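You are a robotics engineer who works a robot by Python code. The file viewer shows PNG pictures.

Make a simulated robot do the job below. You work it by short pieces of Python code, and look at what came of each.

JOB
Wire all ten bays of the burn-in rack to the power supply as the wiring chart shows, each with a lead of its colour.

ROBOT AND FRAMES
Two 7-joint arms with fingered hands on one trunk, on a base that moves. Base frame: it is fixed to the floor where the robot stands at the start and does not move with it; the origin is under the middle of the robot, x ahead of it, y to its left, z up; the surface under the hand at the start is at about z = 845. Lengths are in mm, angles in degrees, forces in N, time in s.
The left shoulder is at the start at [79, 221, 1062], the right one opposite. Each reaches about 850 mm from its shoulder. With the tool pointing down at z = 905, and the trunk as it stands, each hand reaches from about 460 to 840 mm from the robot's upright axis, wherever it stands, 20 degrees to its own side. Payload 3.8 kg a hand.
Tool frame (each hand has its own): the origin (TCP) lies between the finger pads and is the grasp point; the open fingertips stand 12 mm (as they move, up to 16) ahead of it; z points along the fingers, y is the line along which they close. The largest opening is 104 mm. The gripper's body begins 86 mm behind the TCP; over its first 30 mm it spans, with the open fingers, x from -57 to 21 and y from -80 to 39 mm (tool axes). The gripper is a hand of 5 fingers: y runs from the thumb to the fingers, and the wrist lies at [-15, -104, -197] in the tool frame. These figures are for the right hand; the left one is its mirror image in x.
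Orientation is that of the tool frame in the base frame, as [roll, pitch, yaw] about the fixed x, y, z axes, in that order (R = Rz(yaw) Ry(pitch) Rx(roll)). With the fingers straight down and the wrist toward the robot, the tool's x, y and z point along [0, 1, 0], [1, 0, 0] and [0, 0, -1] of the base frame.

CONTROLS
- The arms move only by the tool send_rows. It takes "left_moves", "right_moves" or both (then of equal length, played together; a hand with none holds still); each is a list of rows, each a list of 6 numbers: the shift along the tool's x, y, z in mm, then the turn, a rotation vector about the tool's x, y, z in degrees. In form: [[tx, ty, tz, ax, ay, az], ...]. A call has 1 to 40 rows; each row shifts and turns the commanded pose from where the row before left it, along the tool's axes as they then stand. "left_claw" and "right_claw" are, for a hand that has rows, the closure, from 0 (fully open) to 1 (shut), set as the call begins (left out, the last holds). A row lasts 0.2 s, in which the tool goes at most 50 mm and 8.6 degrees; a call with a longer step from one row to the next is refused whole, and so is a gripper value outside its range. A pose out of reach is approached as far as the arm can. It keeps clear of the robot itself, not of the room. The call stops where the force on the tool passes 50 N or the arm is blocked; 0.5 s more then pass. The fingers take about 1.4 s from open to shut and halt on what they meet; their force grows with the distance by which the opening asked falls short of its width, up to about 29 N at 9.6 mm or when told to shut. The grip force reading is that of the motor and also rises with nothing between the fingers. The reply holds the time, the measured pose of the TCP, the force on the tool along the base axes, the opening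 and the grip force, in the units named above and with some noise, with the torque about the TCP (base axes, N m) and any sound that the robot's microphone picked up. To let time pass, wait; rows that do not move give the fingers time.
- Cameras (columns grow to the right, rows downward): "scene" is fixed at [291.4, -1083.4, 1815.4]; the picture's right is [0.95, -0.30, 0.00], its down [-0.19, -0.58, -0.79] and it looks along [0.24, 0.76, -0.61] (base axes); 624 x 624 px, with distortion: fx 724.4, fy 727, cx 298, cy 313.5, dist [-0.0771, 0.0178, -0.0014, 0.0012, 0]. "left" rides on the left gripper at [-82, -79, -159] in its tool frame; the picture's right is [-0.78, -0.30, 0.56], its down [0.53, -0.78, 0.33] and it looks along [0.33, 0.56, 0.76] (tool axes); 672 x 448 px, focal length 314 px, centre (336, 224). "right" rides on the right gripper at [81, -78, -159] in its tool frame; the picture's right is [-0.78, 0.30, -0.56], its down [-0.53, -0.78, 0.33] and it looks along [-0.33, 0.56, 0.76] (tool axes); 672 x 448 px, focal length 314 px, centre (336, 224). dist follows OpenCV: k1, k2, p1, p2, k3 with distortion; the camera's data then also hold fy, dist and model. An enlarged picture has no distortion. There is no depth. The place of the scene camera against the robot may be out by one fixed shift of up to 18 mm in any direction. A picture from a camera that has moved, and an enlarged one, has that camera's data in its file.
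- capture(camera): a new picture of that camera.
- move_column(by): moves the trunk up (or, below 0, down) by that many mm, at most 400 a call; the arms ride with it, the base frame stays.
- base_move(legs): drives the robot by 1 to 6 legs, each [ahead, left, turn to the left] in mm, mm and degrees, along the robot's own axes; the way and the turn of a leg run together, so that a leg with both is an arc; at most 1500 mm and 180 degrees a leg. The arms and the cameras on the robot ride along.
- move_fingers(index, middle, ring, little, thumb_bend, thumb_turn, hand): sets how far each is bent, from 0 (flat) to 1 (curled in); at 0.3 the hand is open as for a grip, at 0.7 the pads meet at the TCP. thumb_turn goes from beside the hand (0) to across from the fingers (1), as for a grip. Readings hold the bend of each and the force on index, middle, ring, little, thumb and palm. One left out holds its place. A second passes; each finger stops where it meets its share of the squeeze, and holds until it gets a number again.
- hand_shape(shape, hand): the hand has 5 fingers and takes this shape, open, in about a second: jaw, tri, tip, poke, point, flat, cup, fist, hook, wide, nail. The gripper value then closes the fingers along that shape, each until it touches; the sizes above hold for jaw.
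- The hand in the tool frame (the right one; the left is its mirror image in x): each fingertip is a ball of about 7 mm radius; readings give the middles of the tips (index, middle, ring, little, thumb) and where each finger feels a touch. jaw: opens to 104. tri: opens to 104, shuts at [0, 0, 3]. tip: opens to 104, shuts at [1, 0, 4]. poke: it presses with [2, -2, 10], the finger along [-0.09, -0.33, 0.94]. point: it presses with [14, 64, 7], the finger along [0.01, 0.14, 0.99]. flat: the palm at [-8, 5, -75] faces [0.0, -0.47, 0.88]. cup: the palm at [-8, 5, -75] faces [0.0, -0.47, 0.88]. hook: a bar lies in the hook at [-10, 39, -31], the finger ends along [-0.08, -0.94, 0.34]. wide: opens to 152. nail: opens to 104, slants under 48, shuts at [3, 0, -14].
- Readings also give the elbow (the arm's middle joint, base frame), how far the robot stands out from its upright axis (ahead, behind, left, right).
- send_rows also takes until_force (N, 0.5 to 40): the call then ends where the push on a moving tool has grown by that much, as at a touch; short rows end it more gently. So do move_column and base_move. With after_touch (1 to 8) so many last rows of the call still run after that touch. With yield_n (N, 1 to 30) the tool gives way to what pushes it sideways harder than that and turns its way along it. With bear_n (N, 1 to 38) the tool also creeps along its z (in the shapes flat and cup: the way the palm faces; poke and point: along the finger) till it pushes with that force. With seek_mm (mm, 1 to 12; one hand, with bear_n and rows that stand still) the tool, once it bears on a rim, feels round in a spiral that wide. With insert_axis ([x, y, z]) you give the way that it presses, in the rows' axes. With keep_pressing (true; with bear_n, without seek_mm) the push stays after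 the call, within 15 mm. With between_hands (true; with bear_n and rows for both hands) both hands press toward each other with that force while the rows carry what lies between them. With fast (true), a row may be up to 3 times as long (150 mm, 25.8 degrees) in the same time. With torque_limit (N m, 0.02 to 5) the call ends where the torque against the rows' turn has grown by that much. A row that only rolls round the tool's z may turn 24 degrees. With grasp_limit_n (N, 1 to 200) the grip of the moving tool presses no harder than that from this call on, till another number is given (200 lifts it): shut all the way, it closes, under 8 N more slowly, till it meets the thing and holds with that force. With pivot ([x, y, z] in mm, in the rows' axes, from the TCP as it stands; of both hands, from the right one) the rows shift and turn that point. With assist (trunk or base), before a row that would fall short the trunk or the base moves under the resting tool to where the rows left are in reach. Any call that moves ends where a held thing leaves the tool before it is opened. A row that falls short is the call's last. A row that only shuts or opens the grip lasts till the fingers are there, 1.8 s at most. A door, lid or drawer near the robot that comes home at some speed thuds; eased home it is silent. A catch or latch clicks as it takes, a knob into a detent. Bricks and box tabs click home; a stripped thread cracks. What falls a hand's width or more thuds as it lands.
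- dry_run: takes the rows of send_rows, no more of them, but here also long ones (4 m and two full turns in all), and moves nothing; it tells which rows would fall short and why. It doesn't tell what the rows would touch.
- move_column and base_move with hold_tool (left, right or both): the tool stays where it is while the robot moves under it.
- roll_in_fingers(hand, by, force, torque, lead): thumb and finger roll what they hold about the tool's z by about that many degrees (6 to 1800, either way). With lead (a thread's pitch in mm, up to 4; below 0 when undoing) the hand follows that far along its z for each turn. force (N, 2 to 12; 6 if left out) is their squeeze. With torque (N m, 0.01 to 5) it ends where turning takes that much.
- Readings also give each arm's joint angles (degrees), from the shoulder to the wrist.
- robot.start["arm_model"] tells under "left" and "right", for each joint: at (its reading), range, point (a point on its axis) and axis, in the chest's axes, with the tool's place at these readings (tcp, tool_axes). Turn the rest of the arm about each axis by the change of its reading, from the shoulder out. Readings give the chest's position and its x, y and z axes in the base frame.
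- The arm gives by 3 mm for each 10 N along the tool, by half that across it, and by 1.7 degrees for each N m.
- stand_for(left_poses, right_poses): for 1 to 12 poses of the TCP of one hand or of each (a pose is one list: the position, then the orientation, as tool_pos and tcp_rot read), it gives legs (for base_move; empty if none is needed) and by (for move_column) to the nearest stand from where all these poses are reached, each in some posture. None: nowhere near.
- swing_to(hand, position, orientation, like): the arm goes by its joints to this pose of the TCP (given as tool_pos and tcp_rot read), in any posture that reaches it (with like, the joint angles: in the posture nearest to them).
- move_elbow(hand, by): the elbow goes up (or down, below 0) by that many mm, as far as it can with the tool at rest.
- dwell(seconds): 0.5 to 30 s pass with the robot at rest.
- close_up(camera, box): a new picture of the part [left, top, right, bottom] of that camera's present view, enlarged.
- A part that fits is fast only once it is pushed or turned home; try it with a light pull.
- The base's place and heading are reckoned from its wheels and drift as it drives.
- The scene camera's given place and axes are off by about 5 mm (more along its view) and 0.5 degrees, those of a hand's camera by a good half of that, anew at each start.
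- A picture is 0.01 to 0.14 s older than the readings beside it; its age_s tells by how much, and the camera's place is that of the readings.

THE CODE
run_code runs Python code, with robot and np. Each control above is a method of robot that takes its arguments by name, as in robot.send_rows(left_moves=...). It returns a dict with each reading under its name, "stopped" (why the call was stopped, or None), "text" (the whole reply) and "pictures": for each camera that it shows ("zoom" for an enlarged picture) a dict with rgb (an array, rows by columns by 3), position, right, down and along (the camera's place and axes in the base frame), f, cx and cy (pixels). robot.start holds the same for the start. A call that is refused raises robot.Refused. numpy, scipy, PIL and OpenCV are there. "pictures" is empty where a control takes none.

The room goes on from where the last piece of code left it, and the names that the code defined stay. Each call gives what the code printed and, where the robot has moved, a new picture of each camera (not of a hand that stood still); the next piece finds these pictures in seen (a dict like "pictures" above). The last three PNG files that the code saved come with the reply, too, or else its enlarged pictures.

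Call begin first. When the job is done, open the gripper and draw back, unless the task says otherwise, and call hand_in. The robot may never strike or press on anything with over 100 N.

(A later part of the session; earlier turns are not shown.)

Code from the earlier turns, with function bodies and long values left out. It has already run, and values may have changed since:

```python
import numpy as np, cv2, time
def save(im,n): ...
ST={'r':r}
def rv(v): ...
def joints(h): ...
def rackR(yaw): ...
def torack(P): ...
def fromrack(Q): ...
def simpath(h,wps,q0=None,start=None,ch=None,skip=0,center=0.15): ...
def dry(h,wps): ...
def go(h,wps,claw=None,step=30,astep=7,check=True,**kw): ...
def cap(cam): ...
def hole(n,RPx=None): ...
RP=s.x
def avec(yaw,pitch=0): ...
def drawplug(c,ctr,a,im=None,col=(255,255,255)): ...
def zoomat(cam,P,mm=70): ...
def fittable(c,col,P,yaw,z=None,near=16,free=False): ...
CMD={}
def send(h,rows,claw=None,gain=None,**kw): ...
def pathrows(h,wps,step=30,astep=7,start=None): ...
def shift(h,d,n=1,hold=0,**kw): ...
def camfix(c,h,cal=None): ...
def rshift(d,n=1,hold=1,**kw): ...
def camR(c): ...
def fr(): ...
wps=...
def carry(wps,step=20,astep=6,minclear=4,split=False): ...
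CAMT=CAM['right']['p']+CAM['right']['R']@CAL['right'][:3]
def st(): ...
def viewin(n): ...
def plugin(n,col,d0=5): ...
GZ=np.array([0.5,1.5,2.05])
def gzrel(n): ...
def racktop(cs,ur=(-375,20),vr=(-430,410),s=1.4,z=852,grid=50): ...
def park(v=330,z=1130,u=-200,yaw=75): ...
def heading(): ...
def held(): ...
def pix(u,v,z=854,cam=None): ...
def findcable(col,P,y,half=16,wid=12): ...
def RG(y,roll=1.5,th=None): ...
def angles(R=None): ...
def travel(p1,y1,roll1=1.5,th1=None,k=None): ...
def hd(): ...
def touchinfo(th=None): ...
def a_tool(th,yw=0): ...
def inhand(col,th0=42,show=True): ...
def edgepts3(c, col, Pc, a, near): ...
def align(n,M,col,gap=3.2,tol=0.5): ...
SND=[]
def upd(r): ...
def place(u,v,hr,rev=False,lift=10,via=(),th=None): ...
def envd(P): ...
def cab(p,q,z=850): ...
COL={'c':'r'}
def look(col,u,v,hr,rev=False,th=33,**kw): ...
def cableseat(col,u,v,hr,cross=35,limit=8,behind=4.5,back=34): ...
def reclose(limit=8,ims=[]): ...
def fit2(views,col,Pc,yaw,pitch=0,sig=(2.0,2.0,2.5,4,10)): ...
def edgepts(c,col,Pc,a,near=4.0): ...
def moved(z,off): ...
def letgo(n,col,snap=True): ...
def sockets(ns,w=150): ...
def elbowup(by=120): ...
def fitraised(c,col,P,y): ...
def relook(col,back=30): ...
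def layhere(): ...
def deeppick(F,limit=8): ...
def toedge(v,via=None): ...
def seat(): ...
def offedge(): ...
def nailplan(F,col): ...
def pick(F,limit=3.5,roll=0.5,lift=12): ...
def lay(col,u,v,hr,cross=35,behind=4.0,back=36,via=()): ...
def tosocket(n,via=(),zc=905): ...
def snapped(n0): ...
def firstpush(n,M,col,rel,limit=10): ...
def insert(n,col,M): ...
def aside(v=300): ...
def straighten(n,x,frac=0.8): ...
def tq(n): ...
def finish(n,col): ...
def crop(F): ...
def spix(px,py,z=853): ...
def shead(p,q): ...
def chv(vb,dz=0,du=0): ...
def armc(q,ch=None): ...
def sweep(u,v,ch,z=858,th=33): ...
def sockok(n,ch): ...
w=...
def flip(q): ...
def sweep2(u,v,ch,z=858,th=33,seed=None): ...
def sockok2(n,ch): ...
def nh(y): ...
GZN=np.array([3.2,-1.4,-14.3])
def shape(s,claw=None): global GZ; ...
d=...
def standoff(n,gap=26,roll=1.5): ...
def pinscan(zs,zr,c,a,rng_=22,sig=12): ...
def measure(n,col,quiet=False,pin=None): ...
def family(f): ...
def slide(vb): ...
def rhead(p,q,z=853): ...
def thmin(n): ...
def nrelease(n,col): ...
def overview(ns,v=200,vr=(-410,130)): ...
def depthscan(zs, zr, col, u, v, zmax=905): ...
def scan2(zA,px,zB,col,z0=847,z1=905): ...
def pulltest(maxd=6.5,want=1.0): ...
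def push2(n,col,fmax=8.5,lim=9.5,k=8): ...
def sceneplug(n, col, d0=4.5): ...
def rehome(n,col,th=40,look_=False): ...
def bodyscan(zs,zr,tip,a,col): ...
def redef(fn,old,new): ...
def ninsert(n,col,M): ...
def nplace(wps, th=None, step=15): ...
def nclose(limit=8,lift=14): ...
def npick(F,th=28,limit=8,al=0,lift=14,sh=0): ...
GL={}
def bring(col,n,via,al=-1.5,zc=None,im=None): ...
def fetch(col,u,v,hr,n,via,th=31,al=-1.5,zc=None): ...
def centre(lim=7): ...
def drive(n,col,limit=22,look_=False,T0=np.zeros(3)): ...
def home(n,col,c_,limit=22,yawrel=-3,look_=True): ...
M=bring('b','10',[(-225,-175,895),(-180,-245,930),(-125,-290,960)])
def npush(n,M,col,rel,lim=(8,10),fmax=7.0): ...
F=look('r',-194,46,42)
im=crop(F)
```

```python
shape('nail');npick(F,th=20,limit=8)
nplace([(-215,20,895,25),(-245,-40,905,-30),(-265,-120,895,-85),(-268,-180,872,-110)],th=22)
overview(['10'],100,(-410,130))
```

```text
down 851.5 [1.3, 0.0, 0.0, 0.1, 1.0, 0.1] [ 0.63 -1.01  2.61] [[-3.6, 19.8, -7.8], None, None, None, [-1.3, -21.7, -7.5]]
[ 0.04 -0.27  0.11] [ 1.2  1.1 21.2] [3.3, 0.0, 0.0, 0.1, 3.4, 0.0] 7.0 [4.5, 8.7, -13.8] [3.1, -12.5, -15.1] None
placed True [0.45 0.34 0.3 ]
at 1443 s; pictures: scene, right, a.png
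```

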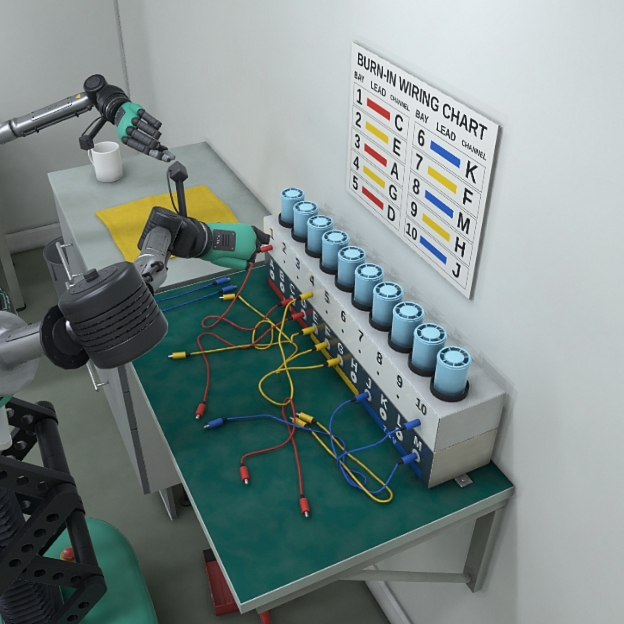

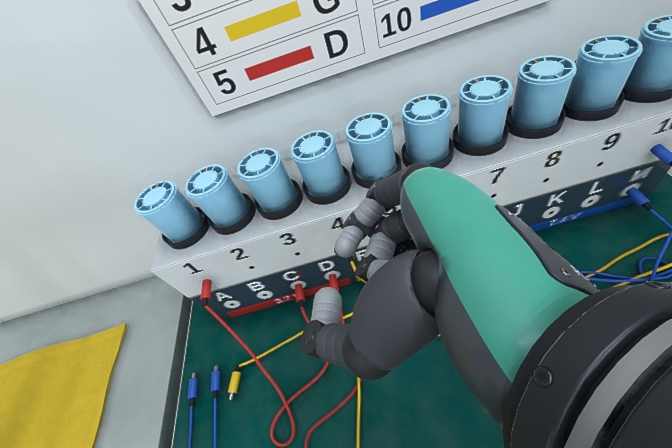

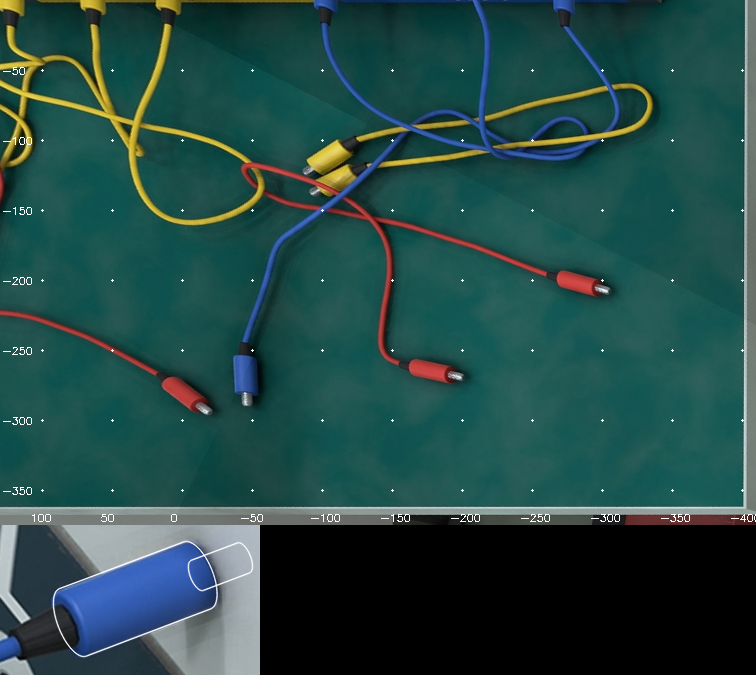

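```python
shape('tip');F=look('b',-266,-45,-179);im=crop(F);print(joints('right'));save(im,'a.png')
wps=[(-255,-70,905,-170),(-235,-140,935,-140),(-190,-250,930,-100),(-152,-342,872,-72)]
shape('nail')
w=[(fromrack([u,v,z])-RG(h+RP[2],0.5,25)@GZ,RG(h+RP[2],0.5,25)) for u,v,z,h in wps+[(-152,-342,853,-72)]];d=dry('right',w)['text'];print(d[:200])
if 'every row is in reach' in d:
    npick(F,th=25,limit=8);nplace(wps);overview(['10'],100,(-410,130))
```

```text
{'err': 14.4, 'clear': 29, 'marg': 1, 'armarm': 63, 'jump': 13, 'q': array([  86.,   37., -100.,   66.,  -44.,   84.,  120.])} right hand would fall short: row 4, 5 (row 4: joint 3, 6 at its end (1 is at the shoulder); short by 21.0 mm and 22.0 degrees; another posture of the arm reaches the last pose; with assist the robot looks for a place from which the rows are in reach)
right fingertips at the last pose, as now bent (base frame): [[457.0, -135.0, 882.0], [495.0, -149.0, 920.0], [513.0, -149.0, 918.0], [526.0, -148.0,
Traceback (most recent call last):
  File "code184", line 1, in <module>
    shape('tip');F=look('b',-266,-45,-179);im=crop(F);print(joints('right'));save(im,'a.png')
                   ~~~~^^^^^^^^^^^^^^^^^^^
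  File "code86", line 25, in look
    F=_look(col,u,v,hr,rev=rev,th=th,**kw);z=F['c'];F['p0']=np.array([F['x'][0],F['x'][1],853.]);nailplan(F,col);COL['c']=col;return F
  File "code74", line 19, in look
    carry(w,step=40,astep=8);send('right',[[0]*6],claw=0.8)
    ~~~~~^^^^^^^^^^^^^^^^^^^
  File "code55", line 27, in carry
    if 'every row is in reach' not in d or s['clear']<minclear or s['armarm']<30: print(s,d[:400]);raise RuntimeError('unsafe')
                                                                                                   ^^^^^^^^^^^^^^^^^^^^^^^^^^^^
RuntimeError: unsafe
at 1446 s; pictures: scene, right
```

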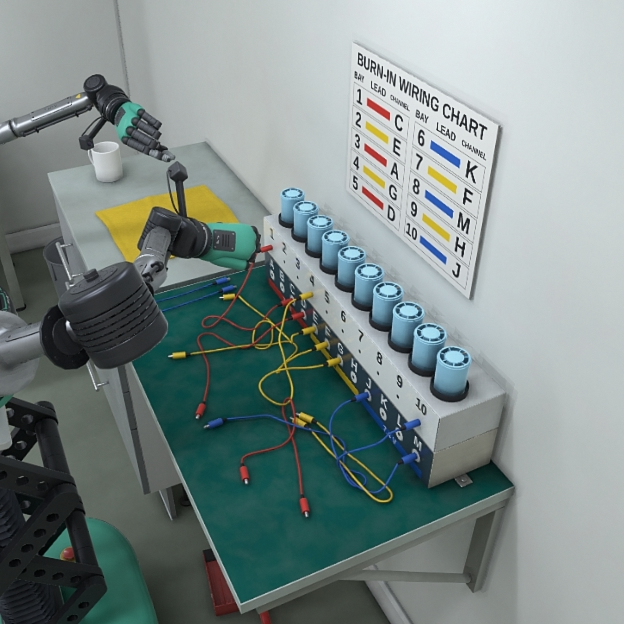

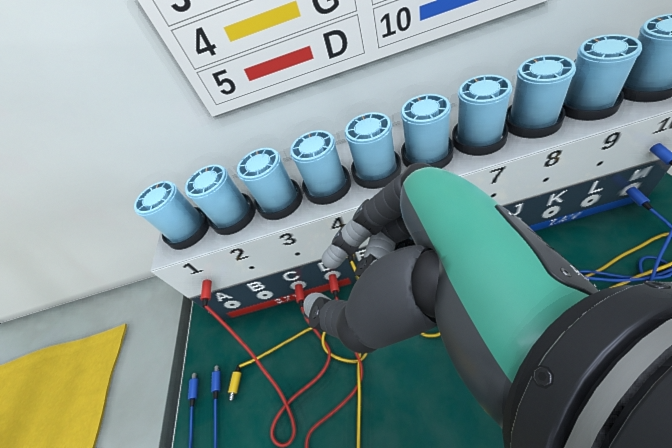

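```python
family('A');F=look('b',-266,-45,181,rev=True);im=crop(F);print(joints('right'));save(im,'a.png')
wps=[(-255,-70,905,15),(-235,-140,935,45),(-190,-250,930,85),(-152,-342,872,110)]
shape('nail')
w=[(fromrack([u,v,z])-RG(h+RP[2],0.5,25)@GZ,RG(h+RP[2],0.5,25)) for u,v,z,h in [(-266,-45,853,0)]+wps+[(-152,-342,853,110)]];d=dry('right',w)['text'];print(d[:200])
if 'every row is in reach' in d:
    npick(F,th=25,limit=8);nplace(wps);overview(['10'],100,(-410,130))
```

```text
swing 90 [[129.0, 68.0, -109.0, 102.0, -61.0, 51.0, -19.0], [97.0, 115.0, -46.0, 130.0, 39.0, 19.0, 37.0], [70.0, 104.0, -58.0, 124.0, 94.0, -45.0, 55.0]]
{'err': 46.6, 'clear': 23, 'marg': 1, 'armarm': 319, 'jump': 21, 'q': array([  58.,   48.,  -85.,  134.,   20., -114.,  171.])} right hand would fall short: row 1, 2, 3 (row 1: joint 4 at its end (1 is at the shoulder); short by 47.0 mm and 13.0 degrees; another posture of the arm reaches the last pose; with assist the robot looks for a place from which the rows are in reach)
right fingertips at the last pose, as now bent (base frame): [[407.0, -177.0, 880.0], [369.0, -162.0, 918.0], [351.0, -162.0, 916.0], [338.0, -163.0,
Traceback (most recent call last):
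  File "code185", line 1, in <module>
    family('A');F=look('b',-266,-45,181,rev=True);im=crop(F);print(joints('right'));save(im,'a.png')
                  ~~~~^^^^^^^^^^^^^^^^^^^^^^^^^^^
  File "code86", line 25, in look
    F=_look(col,u,v,hr,rev=rev,th=th,**kw);z=F['c'];F['p0']=np.array([F['x'][0],F['x'][1],853.]);nailplan(F,col);COL['c']=col;return F
  File "code74", line 19, in look
    carry(w,step=40,astep=8);send('right',[[0]*6],claw=0.8)
    ~~~~~^^^^^^^^^^^^^^^^^^^
  File "code55", line 27, in carry
    if 'every row is in reach' not in d or s['clear']<minclear or s['armarm']<30: print(s,d[:400]);raise RuntimeError('unsafe')
                                                                                                   ^^^^^^^^^^^^^^^^^^^^^^^^^^^^
RuntimeError: unsafe
at 1455 s; pictures: scene, right
```

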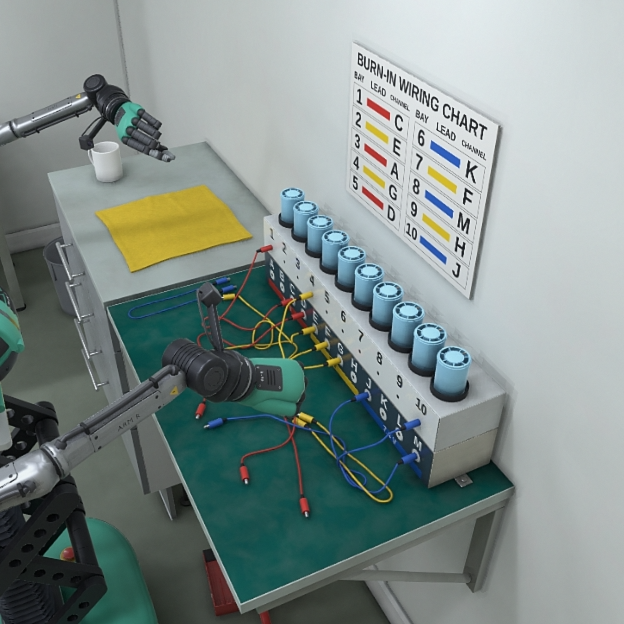

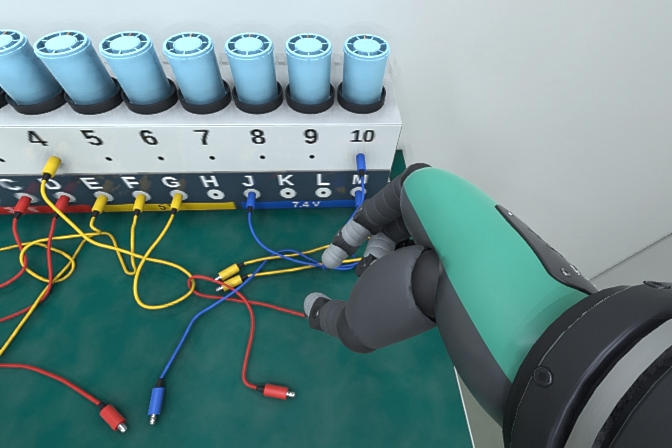

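```python
def drytest(wps,th,gz=None):
    gz=GZN if gz is None else gz;w=[]
    for u,v,z,h in wps:
        R=RG(nh(h+RP[2]),0.5,th);w.append((fromrack([u,v,z])-R@gz,R))
    d=dry('right',w)['text'];return 'every row is in reach' in d,d[:150]
wps=[(-255,-70,905,15),(-235,-140,935,45),(-190,-250,930,85),(-152,-342,872,110)]
for th in (20,12,5):
    print(th,drytest([(-250,-100,950,40),(-270,-45,905,1),(-266,-45,853,1)]+wps+[(-152,-342,853,110)],th))
```

```text
20 (False, 'right hand would fall short: row 2, 3 (row 2: joint 6, 7 at its end (1 is at the shoulder); short by 10.0 mm and 5.0 degrees; another posture of the a')
12 (False, 'right hand would fall short: row 2 (row 2: joint 6, 7 at its end (1 is at the shoulder); short by 3.0 mm and 2.0 degrees; another posture of the arm r')
5 (True, 'every row is in reach\nright fingertips at the last pose, as now bent (base frame): [[602.0, -428.0, 834.0], [590.0, -449.0, 884.0], [595.0, -465.0, 89')
at 1455 s; pictures: scene
```

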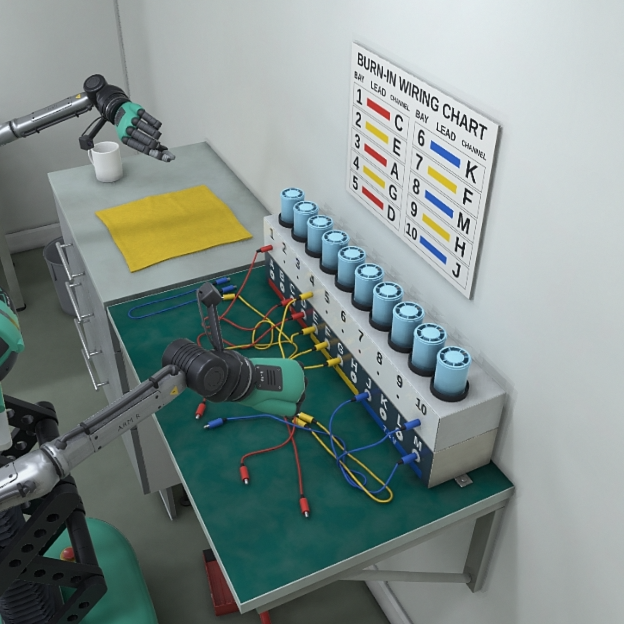

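```python
def look2(col,u,v,hr,hh,th=20,rev=False,back=20,zoff=32):
    P=fromrack([u,v,854]);yh=nh(hh+RP[2]);y=nh(hr+RP[2]+(180 if rev else 0));t=P+[0,0,zoff]-back*avec(yh)
    w=travel(t+[0,0,45],yh,1.0,th)+[(t,RG(yh,1.0,th))]
    if CMD['right'][0][2]<900: w=[(CMD['right'][0]+[0,0,35],CMD['right'][1])]+w
    carry(w,step=40,astep=8);send('right',[[0]*6],claw=0.8);z=zoomat('right',P,75);F=fittable(z,col,P,y,z=853.0)
    if F is None: save(z['rgb'],'a.png');raise RuntimeError('plug not found')
    F['y']=nh(y+((F['yaw']-y+90)%180-90));F['im']=drawplug(z,F['p'],avec(F['y']+(180 if rev else 0)));F['th']=th
    F['p']=F['p']+np.r_[0.5*(CMD['right'][0]+CMD['right'][1]@CAMT-z['position'])[:2],0];F['p0']=np.array([F['x'][0],F['x'][1],853.]);COL['c']=col
    print('look',torack(F['p']),'hand heading',round(F['y']-RP[2],1),'inl',round(F['inl'],2));nailplan(F,col);return F
F=look2('b',-266,-45,181,25,th=10,rev=True,back=15);save(crop(F),'a.png');shape('nail')
npick(F,th=5,limit=8);nplace(wps);overview(['10'],100,(-410,130))
```

```text
look [-269.86  -47.27  853.  ] hand heading 3.2 inl 0.8
nails: along 0 open 20 shift 0 clear 17.3 between 0 raised 0.0
down 851.8 [3.0, 0.1, 0.0, 0.0, 0.2, 0.0] [-0.24 -0.34  2.91] [[2.8, 17.6, -6.8], None, None, None, None]
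[ 0.03 -0.4   0.03] [ 0.2  2.  21.6] [7.0, 0.0, 0.1, 0.0, 6.6, 0.1] 6.5 [4.1, 9.2, -14.1] [3.2, -12.4, -15.8] None
placed True [-0.2  -0.78 -0.1 ]
at 1484 s; pictures: scene, right, a.png
```

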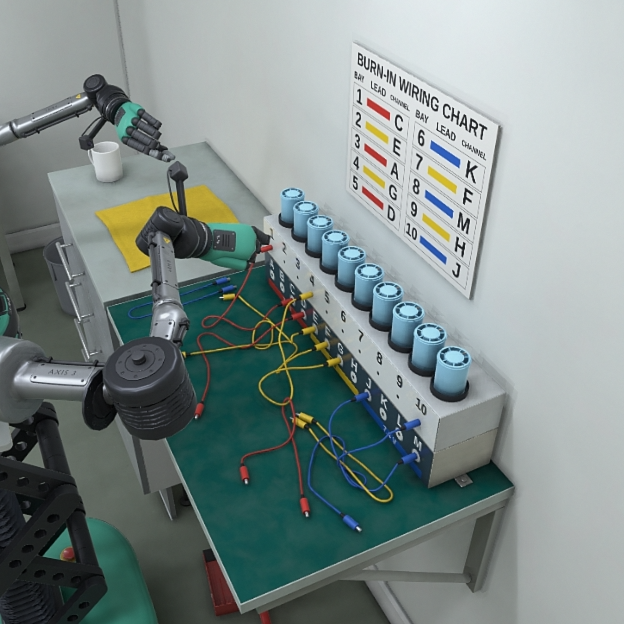

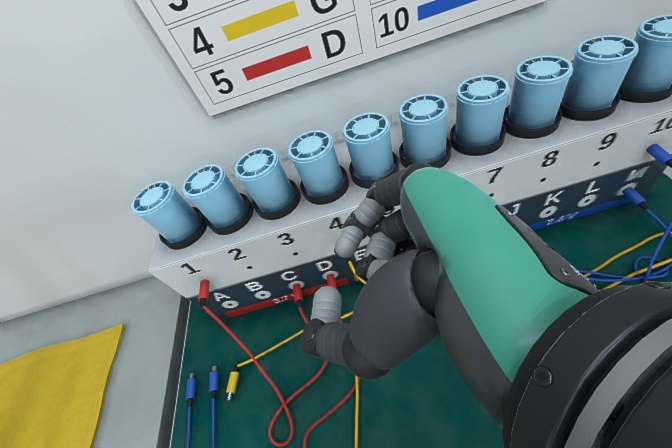

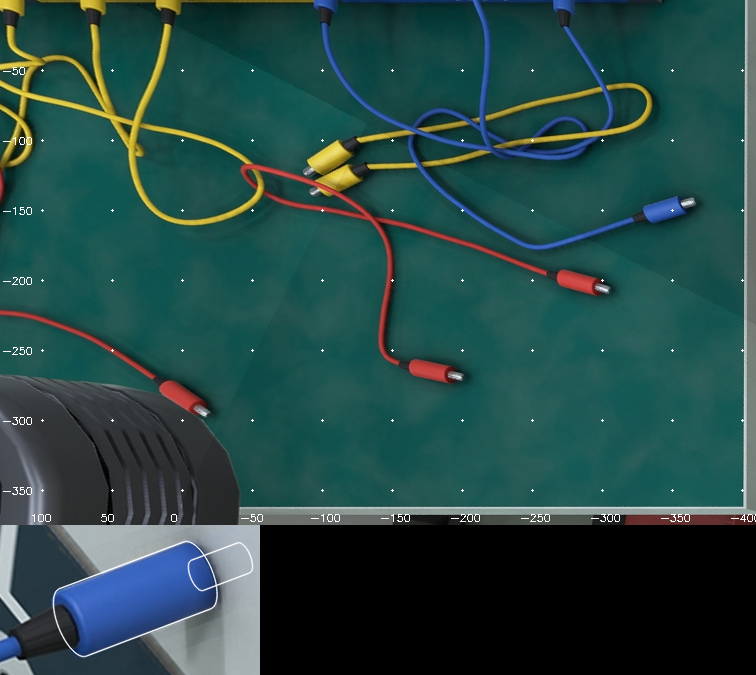

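```python
up=[(-250,-160,910,78),(-200,-90,1020,78),(-180,-50,1180,78),(-185,-50,1400,78)]
lay_=[(-250,-300,1400,78),(-250,-305,1370,78),(-275,-130,1130,78),(-300,-110,1060,78),(-318,-290,872,78)]
for th in (5,15,25):print(th,drytest([(-265,-177,950,78),(-265,-177,853,78)]+up+lay_,th))
print(ST['r']['left_tool_pos'],torack(np.array(ST['r']['left_tool_pos'])),ST['r']['trunk travel left (down, up)'])
```

```text
5 (False, 'right hand would fall short: row 10, 11 (row 10: joint 4 at its end (1 is at the shoulder); short by 15.0 mm and 0.0 degrees; another posture of the a')
15 (False, 'right hand would fall short: row 10, 11 (row 10: joint 4 at its end (1 is at the shoulder); short by 25.0 mm and 0.0 degrees; another posture of the a')
25 (False, 'right hand would fall short: row 10, 11 (row 10: joint 4 at its end (1 is at the shoulder); short by 30.0 mm and 0.0 degrees; another posture of the a')
[445.9, 250.9, 1191.8] [-199.73  354.82 1191.8 ] [-265.0, 192.0]
at 1484 s; pictures: scene
```

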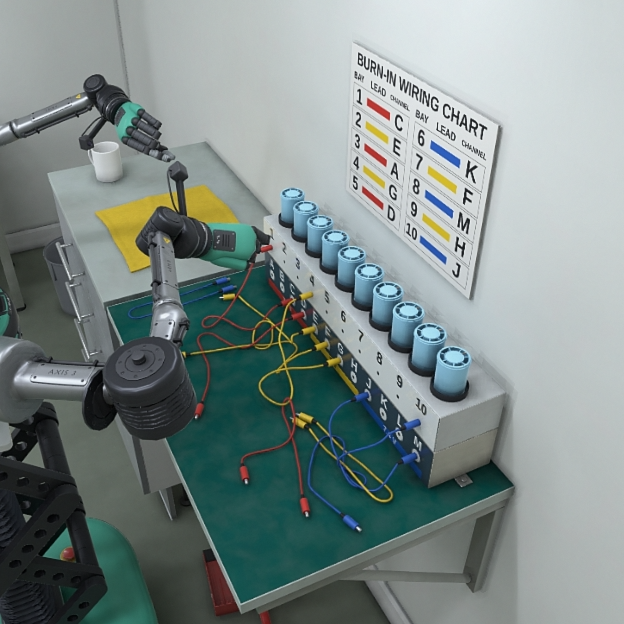

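```python
shape('tip');F=look2('r',-265,-177,-102,78,th=12,rev=True,back=15);im=crop(F);shape('nail');npick(F,th=6,limit=8)
def nmove(wps,th=None,step=15,**kw):
    th=angles()[1] if th is None else th;w=[]
    for u,v,z,h in wps:
        R=RG(nh(h+RP[2]),0.5,th);w.append((fromrack([u,v,z])-R@GZ,R))
    s=simpath('right',w,skip=4);d=dry('right',w)['text']
    if 'every row is in reach' not in d or s['armarm']<30 or s['clear']<-25:print(s,d[:300]);raise RuntimeError('unsafe')
    rows=pathrows('right',w,step,5)
    for i in range(0,len(rows),10):
        r=send('right',rows[i:i+10],**kw);print(round(torack(CMD['right'][0])[2]),np.round(fr(),1),held(),end=' | ')
        if r['stopped'] or not held():print(r['stopped']);return False
    return True
ok=nmove([(-250,-160,910,78),(-200,-90,1020,78),(-180,-50,1180,78),(-185,-50,1400,78)],step=10,until_force=2.2);st()
save(np.hstack([im,zoomat('scene',fromrack([-150,-60,900]),260)['rgb'][162:462,112:512]]),'a.png')
```

```text
look [-267.22 -180.47  853.  ] hand heading 78.1 inl 0.88
nails: along 0 open 20 shift 0 clear 20 between 0 raised 0.0
down 853.0 [2.7, 0.0, 0.0, 0.1, 0.1, 0.0] [ 0.59 -0.45  2.77] [[3.4, 17.4, -7.1], None, None, None, None]
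[-0.13  0.49 -0.08] [ 0.3  2.4 22.2] [6.8, 0.0, 0.0, 0.0, 6.7, 0.0] 6.3 [4.1, 9.1, -14.2] [2.8, -13.1, -16.3] None
926 [-0.4 -0.  -0.2] True | 1005 [ 0.2 -0.6  0.8] True | 1099 [-0.7 -0.  -0.4] True | 1193 [ 0.5 -0.8 -0.2] True | 1289 [ 0.7  0.1 -1.1] True | 1384 [-0.1 -0.2 -0.3] True | [-0.13 -0.19 -0.3 ] [ 0.4  0.7 22.4] [6.9, 0.0, 0.0, 0.0, 6.8, 0.1] 6.2 [4.1, 9.1, -14.2] [3.2, -13.3, -15.0] None
at 1530 s; pictures: scene, right, a.png
```

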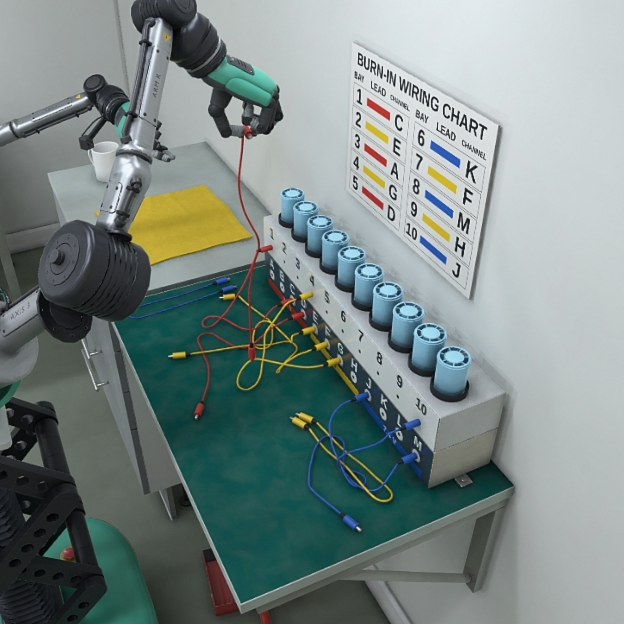

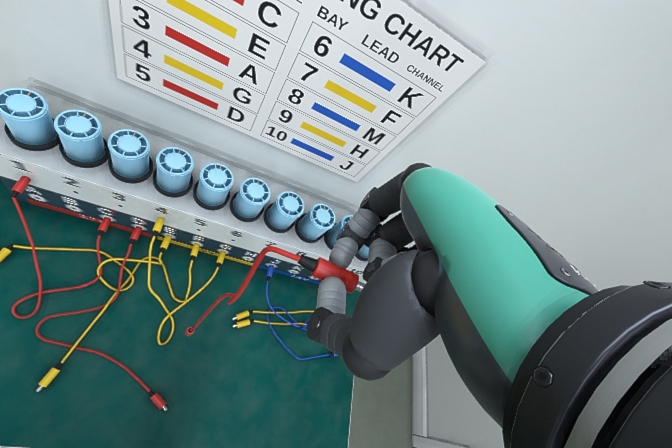

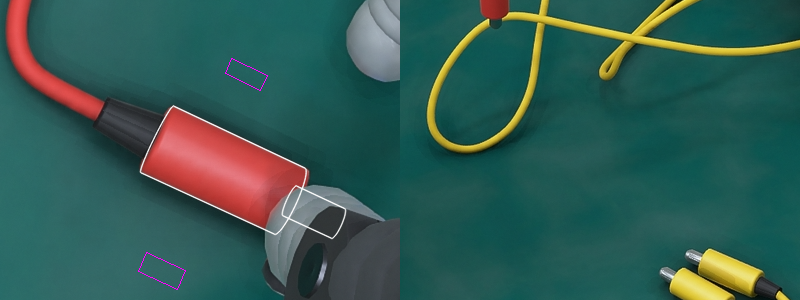

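```python
nmove([(-255,-300,1400,78),(-255,-305,1360,78)],step=12);upd(robot.dwell(seconds=2))
nmove([(-255,-295,1325,78),(-264,-150,1150,78),(-268,-125,1080,78),(-298,-205,975,78),(-312,-280,885,78)],step=10)
nplace([(-314,-290,870,78)]);overview(['G','4'],100,(-410,200))
```

```text
1384 [-0.5  0.1  0.2] True | 1385 [-0.4  1.1  0.2] True | 1345 [ 0.2  0.6 -1. ] True | 1265 [-0.1  0.7 -0.1] True | 1189 [-0.7  0.6  1. ] True | 1110 [ 0.7 -0.1 -0.4] True | 1029 [ 0.7  0.1 -0.2] True | 954 [ 0.9 -0.4 -0.8] True | 879 [-0.2 -0.3 -0.4] True | 872 [ 0.3  0.2 -0.1] True | placed True [-0.45 -0.34  0.9 ]
at 1565 s; pictures: scene, right, a.png
```

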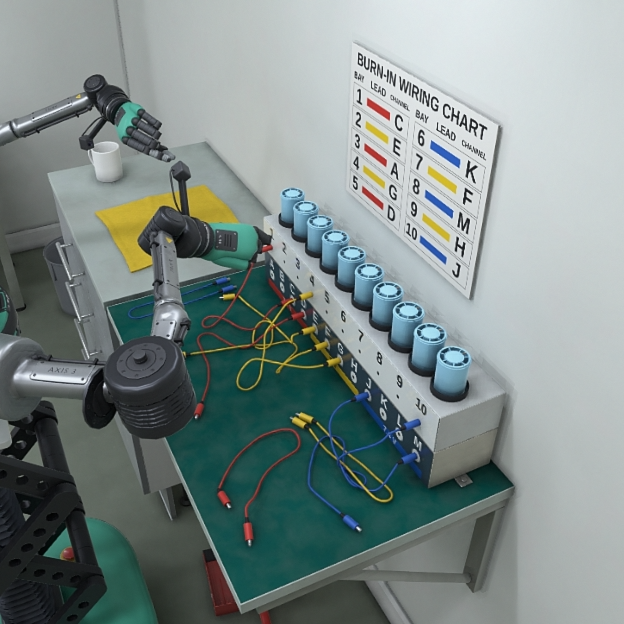

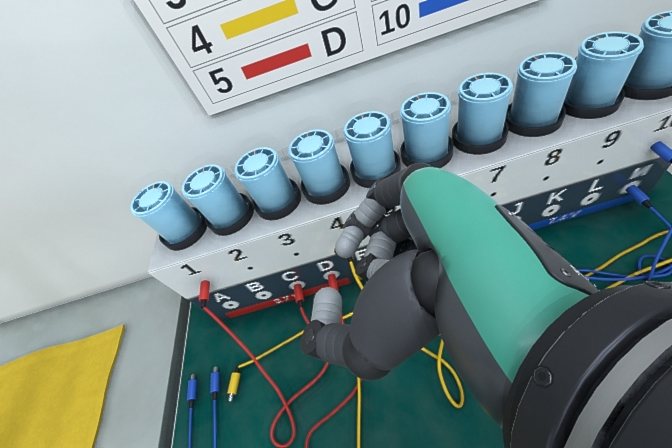

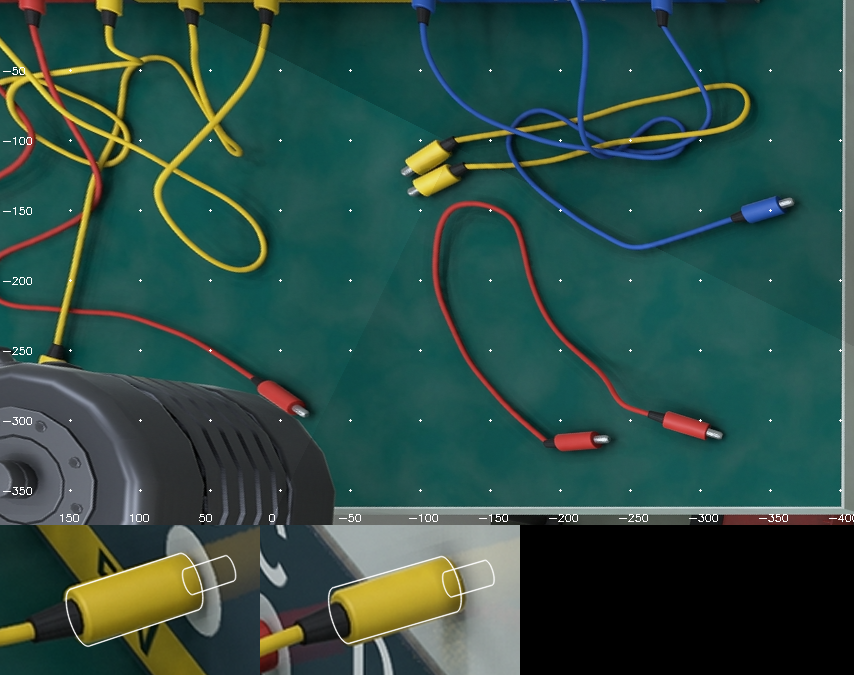

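```python
shape('tip');y=RP[2]+40;carry(travel(fromrack([-135,-95,915]),y,0.5,10),step=40,astep=8);send('right',[[0]*6],claw=0.8)
z=zoomat('right',fromrack([-120,-108,853]),90);im=racktop([z],(-170,-70),(-170,-50),5);save(np.hstack([cv2.resize(z['rgb'],(750,500)),im[:500]]),'a.png');print(joints('right'))
```

```text
[  97.9   45.8 -106.3  106.5   49.6  -82.8  121.1]
at 1570 s; pictures: scene, right, a.png
```

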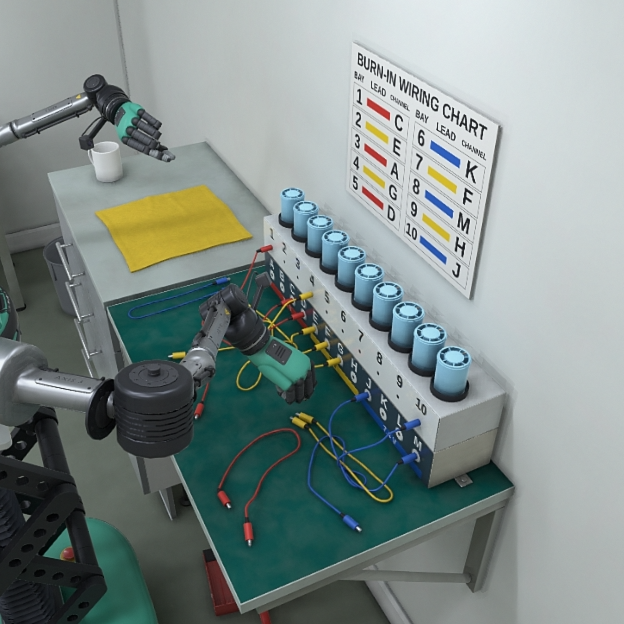

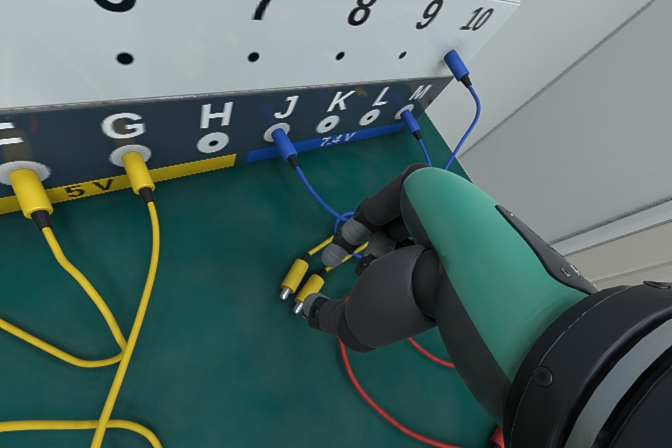

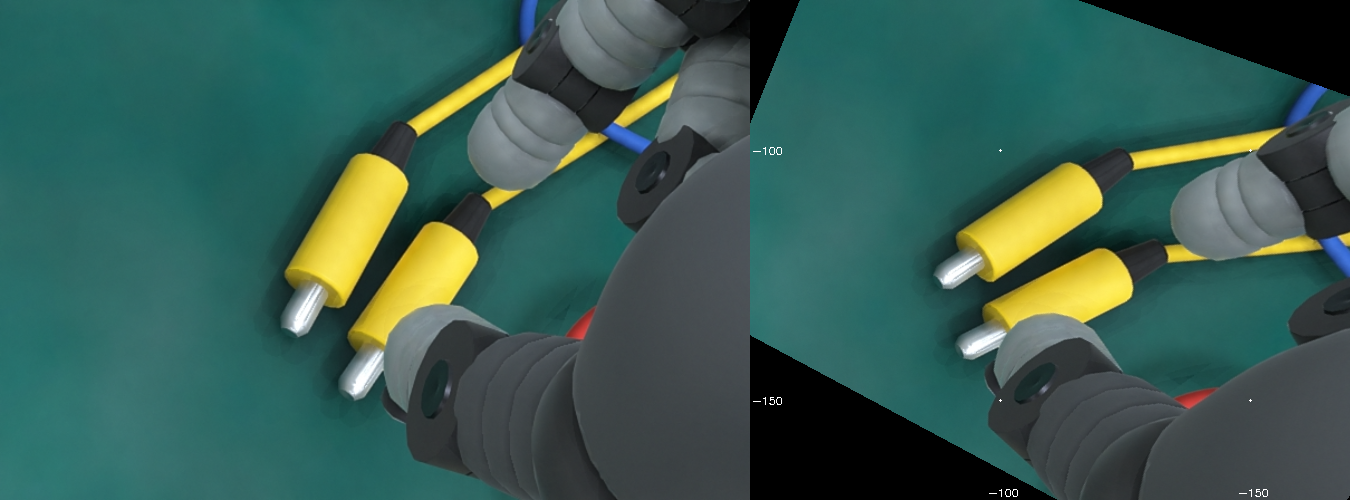

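```python
Rg=RG(RP[2]+30,-3,8);tp=np.array(ST['r']['right_fingertips'][0]);print(tp)
def fing(q): return (fromrack(q)-Rg@tp,Rg)
carry([fing([-138,-79,885]),fing([-138,-79,860])],step=15,minclear=-5);r=shift('right',[0,0,-8],n=6,until_force=1.5)
zb=(CMD['right'][0]+Rg@tp)[2];print(zb,r['right_finger forces']);zb=min(zb+1.0,857)
go('right',[fing([-138,-79,zb]),fing([-131,-92.5,zb]),fing([-115,-88,zb]),fing([-100,-87,zb])],step=3,check=False,until_force=3);print(fr())
shift('right',[0,0,45],n=3);rshift([-20,0,10],n=1,hold=1)
z=zoomat('right',fromrack([-115,-108,853]),100);save(racktop([z],(-170,-60),(-170,-50),4),'a.png')
```

```text
[ 0.7 16.3  3.6]
854.5902843583326 [0.1, 0.0, 0.1, 0.1, 1.0, 0.0]
[ 0.14  0.28 -0.6 ]
at 1580 s; pictures: scene, right, a.png
```

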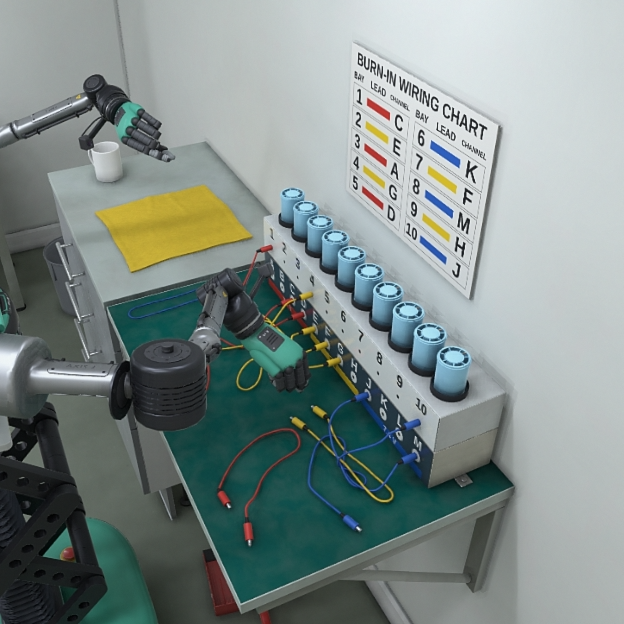

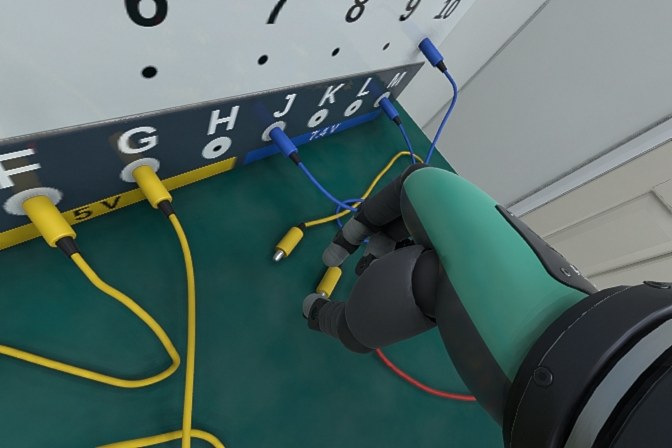

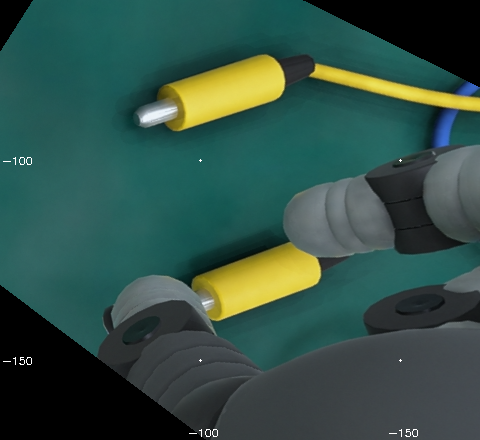

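```python
F=look('y',-131,-114,112,th=20);ims=[crop(F)];save(ims[0],'a.png');pick(F);ok=place(-165,-50,95);print(ok)
F=look('y',-165,-50,95);ims.append(crop(F));save(np.hstack(ims),'a.png')
```

```text
look [-132.99 -112.78  853.  ] hand heading 110.1 inl 0.84
nails: along 0 open 20 shift 0 clear 3.4 between 0 raised 0.0
down z 857.9 [0.4, 0.1, 0.0, 0.0, 2.7, 0.0]
[-0.3   0.04  0.8 ] [ 0.9  2.2 21.5] [3.6, 0.0, 0.0, 0.0, 3.9, 0.0] 3.5 [1.0, 9.3, 5.6] [-0.9, -12.2, 2.8] None
True
look [-161.43  -51.81  853.  ] hand heading 104.6 inl 0.94
nails: along 0 open 20 shift 0 clear 20 between 0 raised 0.0
at 1597 s; pictures: scene, right, a.png
```

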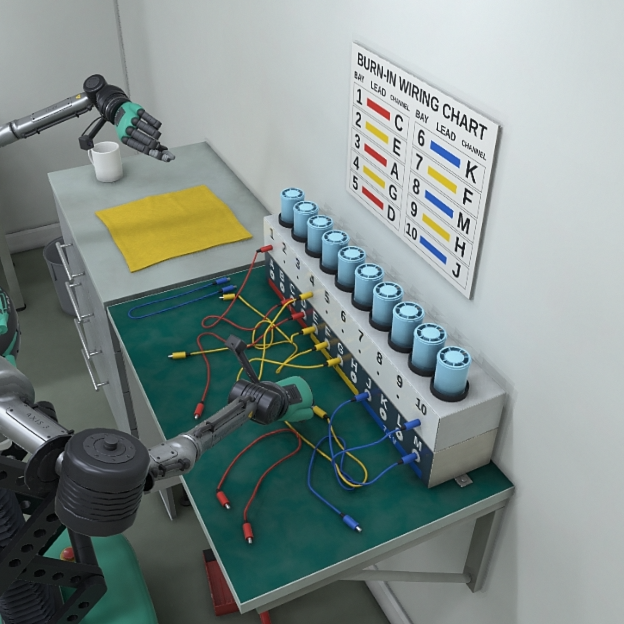

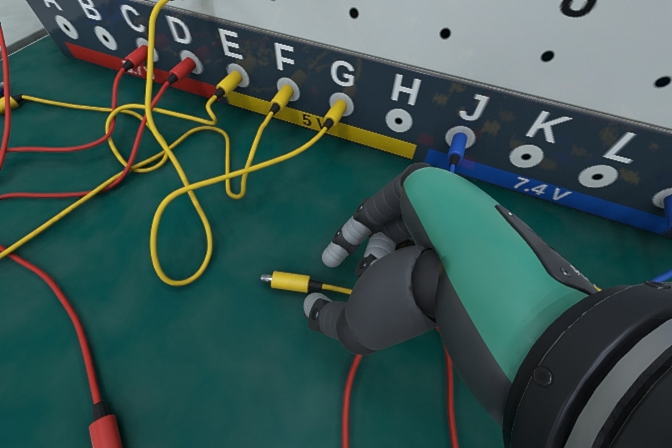

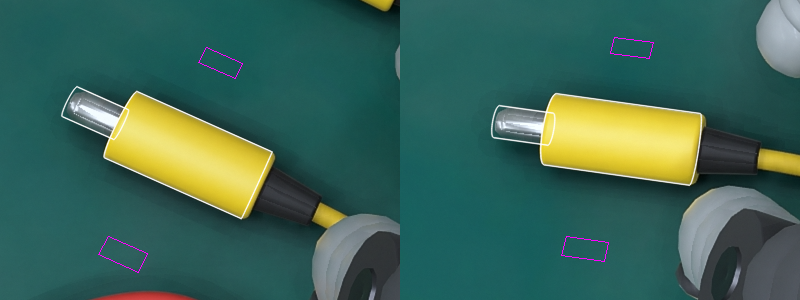

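```python
pick(F);print(place(-208,-62,125))
Rg=RG(RP[2]+20,-3,15);tp=np.array(ST['r']['right_fingertips'][0]);print(tp)
carry(travel(fromrack([-110,-85,930]),RP[2]+20,-3,15),step=30)
carry([fing([-63,-97,885]),fing([-63,-97,860])],step=15,minclear=-5);r=shift('right',[0,0,-8],n=6,until_force=1.5)
zb=(CMD['right'][0]+Rg@tp)[2];print(zb,r['right_finger forces']);zb=min(zb+1.0,857)
go('right',[fing([-63,-97,zb]),fing([-105,-108,zb])],step=3,check=False,until_force=3);print(fr())
rshift([4,0,45],n=3);rshift([-30,10,10],n=1,hold=1)
z=zoomat('right',fromrack([-125,-108,853]),110);save(racktop([z],(-180,-60),(-180,-50),3),'a.png')
```

```text
down z 857.1 [2.0, 0.1, 0.0, 0.0, 1.6, 0.0]
[-0.47 -0.54 -0.2 ] None [0.0, 0.0, 0.0, 0.1, 0.2, 0.1] 7.4 [1.4, 12.2, 3.8] [-0.6, -11.3, 2.6] stopped in row 3 (right hand): the held thing left the tool; the commanded pose is now the measured one
Traceback (most recent call last):
  File "code194", line 1, in <module>
    pick(F);print(place(-208,-62,125))
    ~~~~^^^
  File "code98", line 38, in pick
    if not held():raise RuntimeError('not held')
                  ^^^^^^^^^^^^^^^^^^^^^^^^^^^^^^
RuntimeError: not held
at 1603 s; pictures: scene, right
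```

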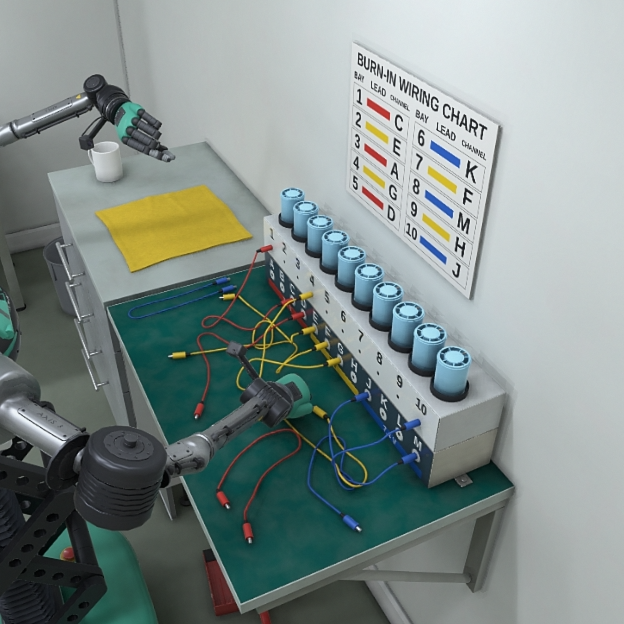

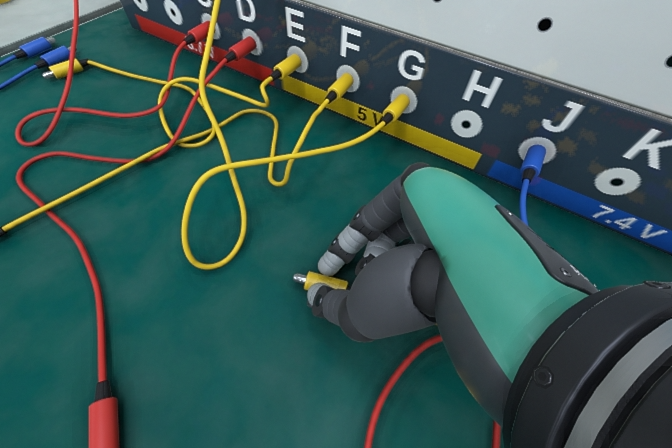

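```python
send('right',[[0]*6]*2,claw=0.8);F=look('y',-161,-52,104,th=20);shape('nail');npick(F,th=12);nplace([(-185,-55,872,115),(-208,-62,868,125)]);shape('tip',0.8)
Rg=RG(RP[2]+20,-3,15);tp=np.array(ST['r']['right_fingertips'][0]);print(tp)
carry(travel(fromrack([-110,-85,930]),RP[2]+20,-3,15),step=30)
carry([fing([-63,-97,885]),fing([-63,-97,860])],step=15,minclear=-5);r=shift('right',[0,0,-8],n=6,until_force=1.5)
zb=(CMD['right'][0]+Rg@tp)[2];print(zb,r['right_finger forces']);zb=min(zb+1.0,857)
go('right',[fing([-63,-97,zb]),fing([-105,-108,zb])],step=3,check=False,until_force=3);print(fr())
rshift([4,0,45],n=3);rshift([-30,10,10],n=1,hold=1)
z=zoomat('right',fromrack([-125,-108,853]),110);save(racktop([z],(-180,-60),(-180,-50),3),'a.png')
```

```text
look [-160.78  -52.54  853.  ] hand heading 107.4 inl 0.84
nails: along 0 open 20 shift 0 clear 20 between 0 raised 0.0
down 851.8 [1.6, 0.0, 0.1, 0.1, 1.4, 0.0] [-0.06  0.22  2.04] [[0.1, 18.0, -7.3], None, None, None, [-1.3, -22.2, -7.8]]
[ 0.01 -0.33  0.02] [ 0.4  1.8 23.2] [2.6, 0.0, 0.0, 0.0, 2.7, 0.0] 7.1 [4.9, 10.1, -12.8] [3.4, -13.1, -15.4] None
placed True [ 0.52 -0.67 -0.2 ]
[ 1.2 16.9  5.3]
855.0822439614947 [0.1, 0.0, 0.0, 0.0, 1.1, 0.0]
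[-0.65 -0.32  0.1 ]
at 1639 s; pictures: scene, right, a.png
```

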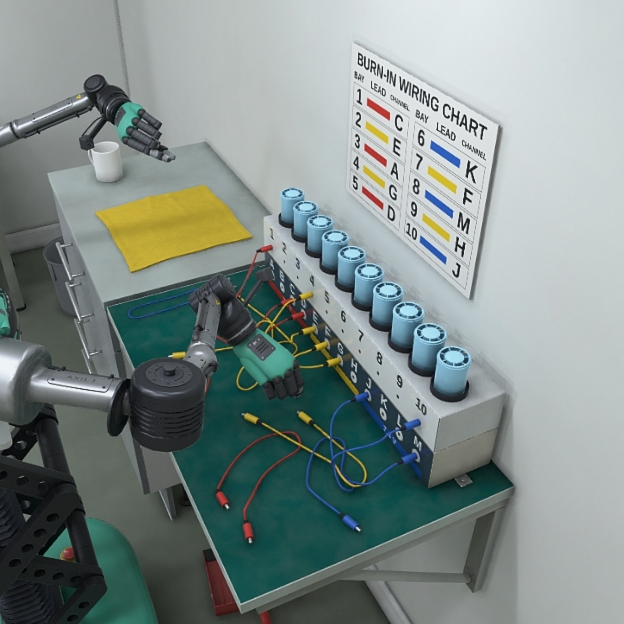

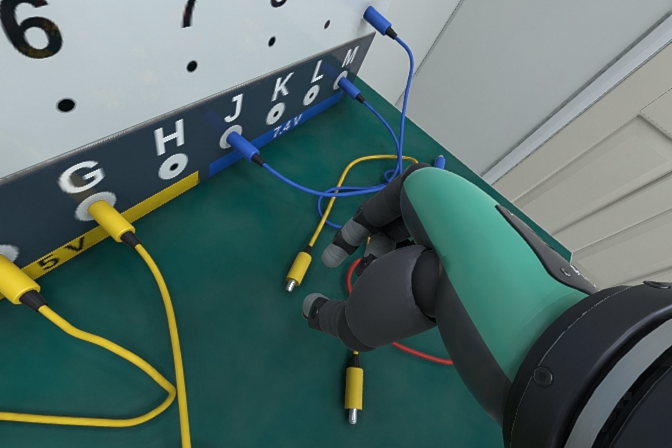

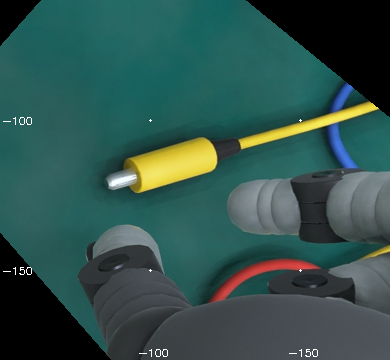

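```python
F=look2('y',-114,-107,108,95,th=5,back=5);save(crop(F),'a.png');F['th']=2;pick(F,lift=9);print(place(-132,-58,55))
F=look('y',-132,-58,60);save(crop(F),'a.png')
```

```text
look [-114.78 -106.43  853.  ] hand heading 106.7 inl 0.8
nails: along 0 open 20 shift 0 clear 20 between 0 raised 0.0
down z 857.7 [0.1, 0.1, 0.0, 0.0, 2.1, 0.0]
[ 0.94 -0.53  0.  ] [ 1.   2.5 21.6] [3.5, 0.1, 0.1, 0.0, 3.5, 0.0] 4.6 [0.9, 10.4, 5.0] [0.5, -11.2, 2.9] None
True
look [-131.89  -55.06  853.  ] hand heading 80.3 inl 0.91
nails: along 0 open 20 shift 0 clear 20 between 0 raised 0.0
at 1659 s; pictures: scene, right, a.png
```

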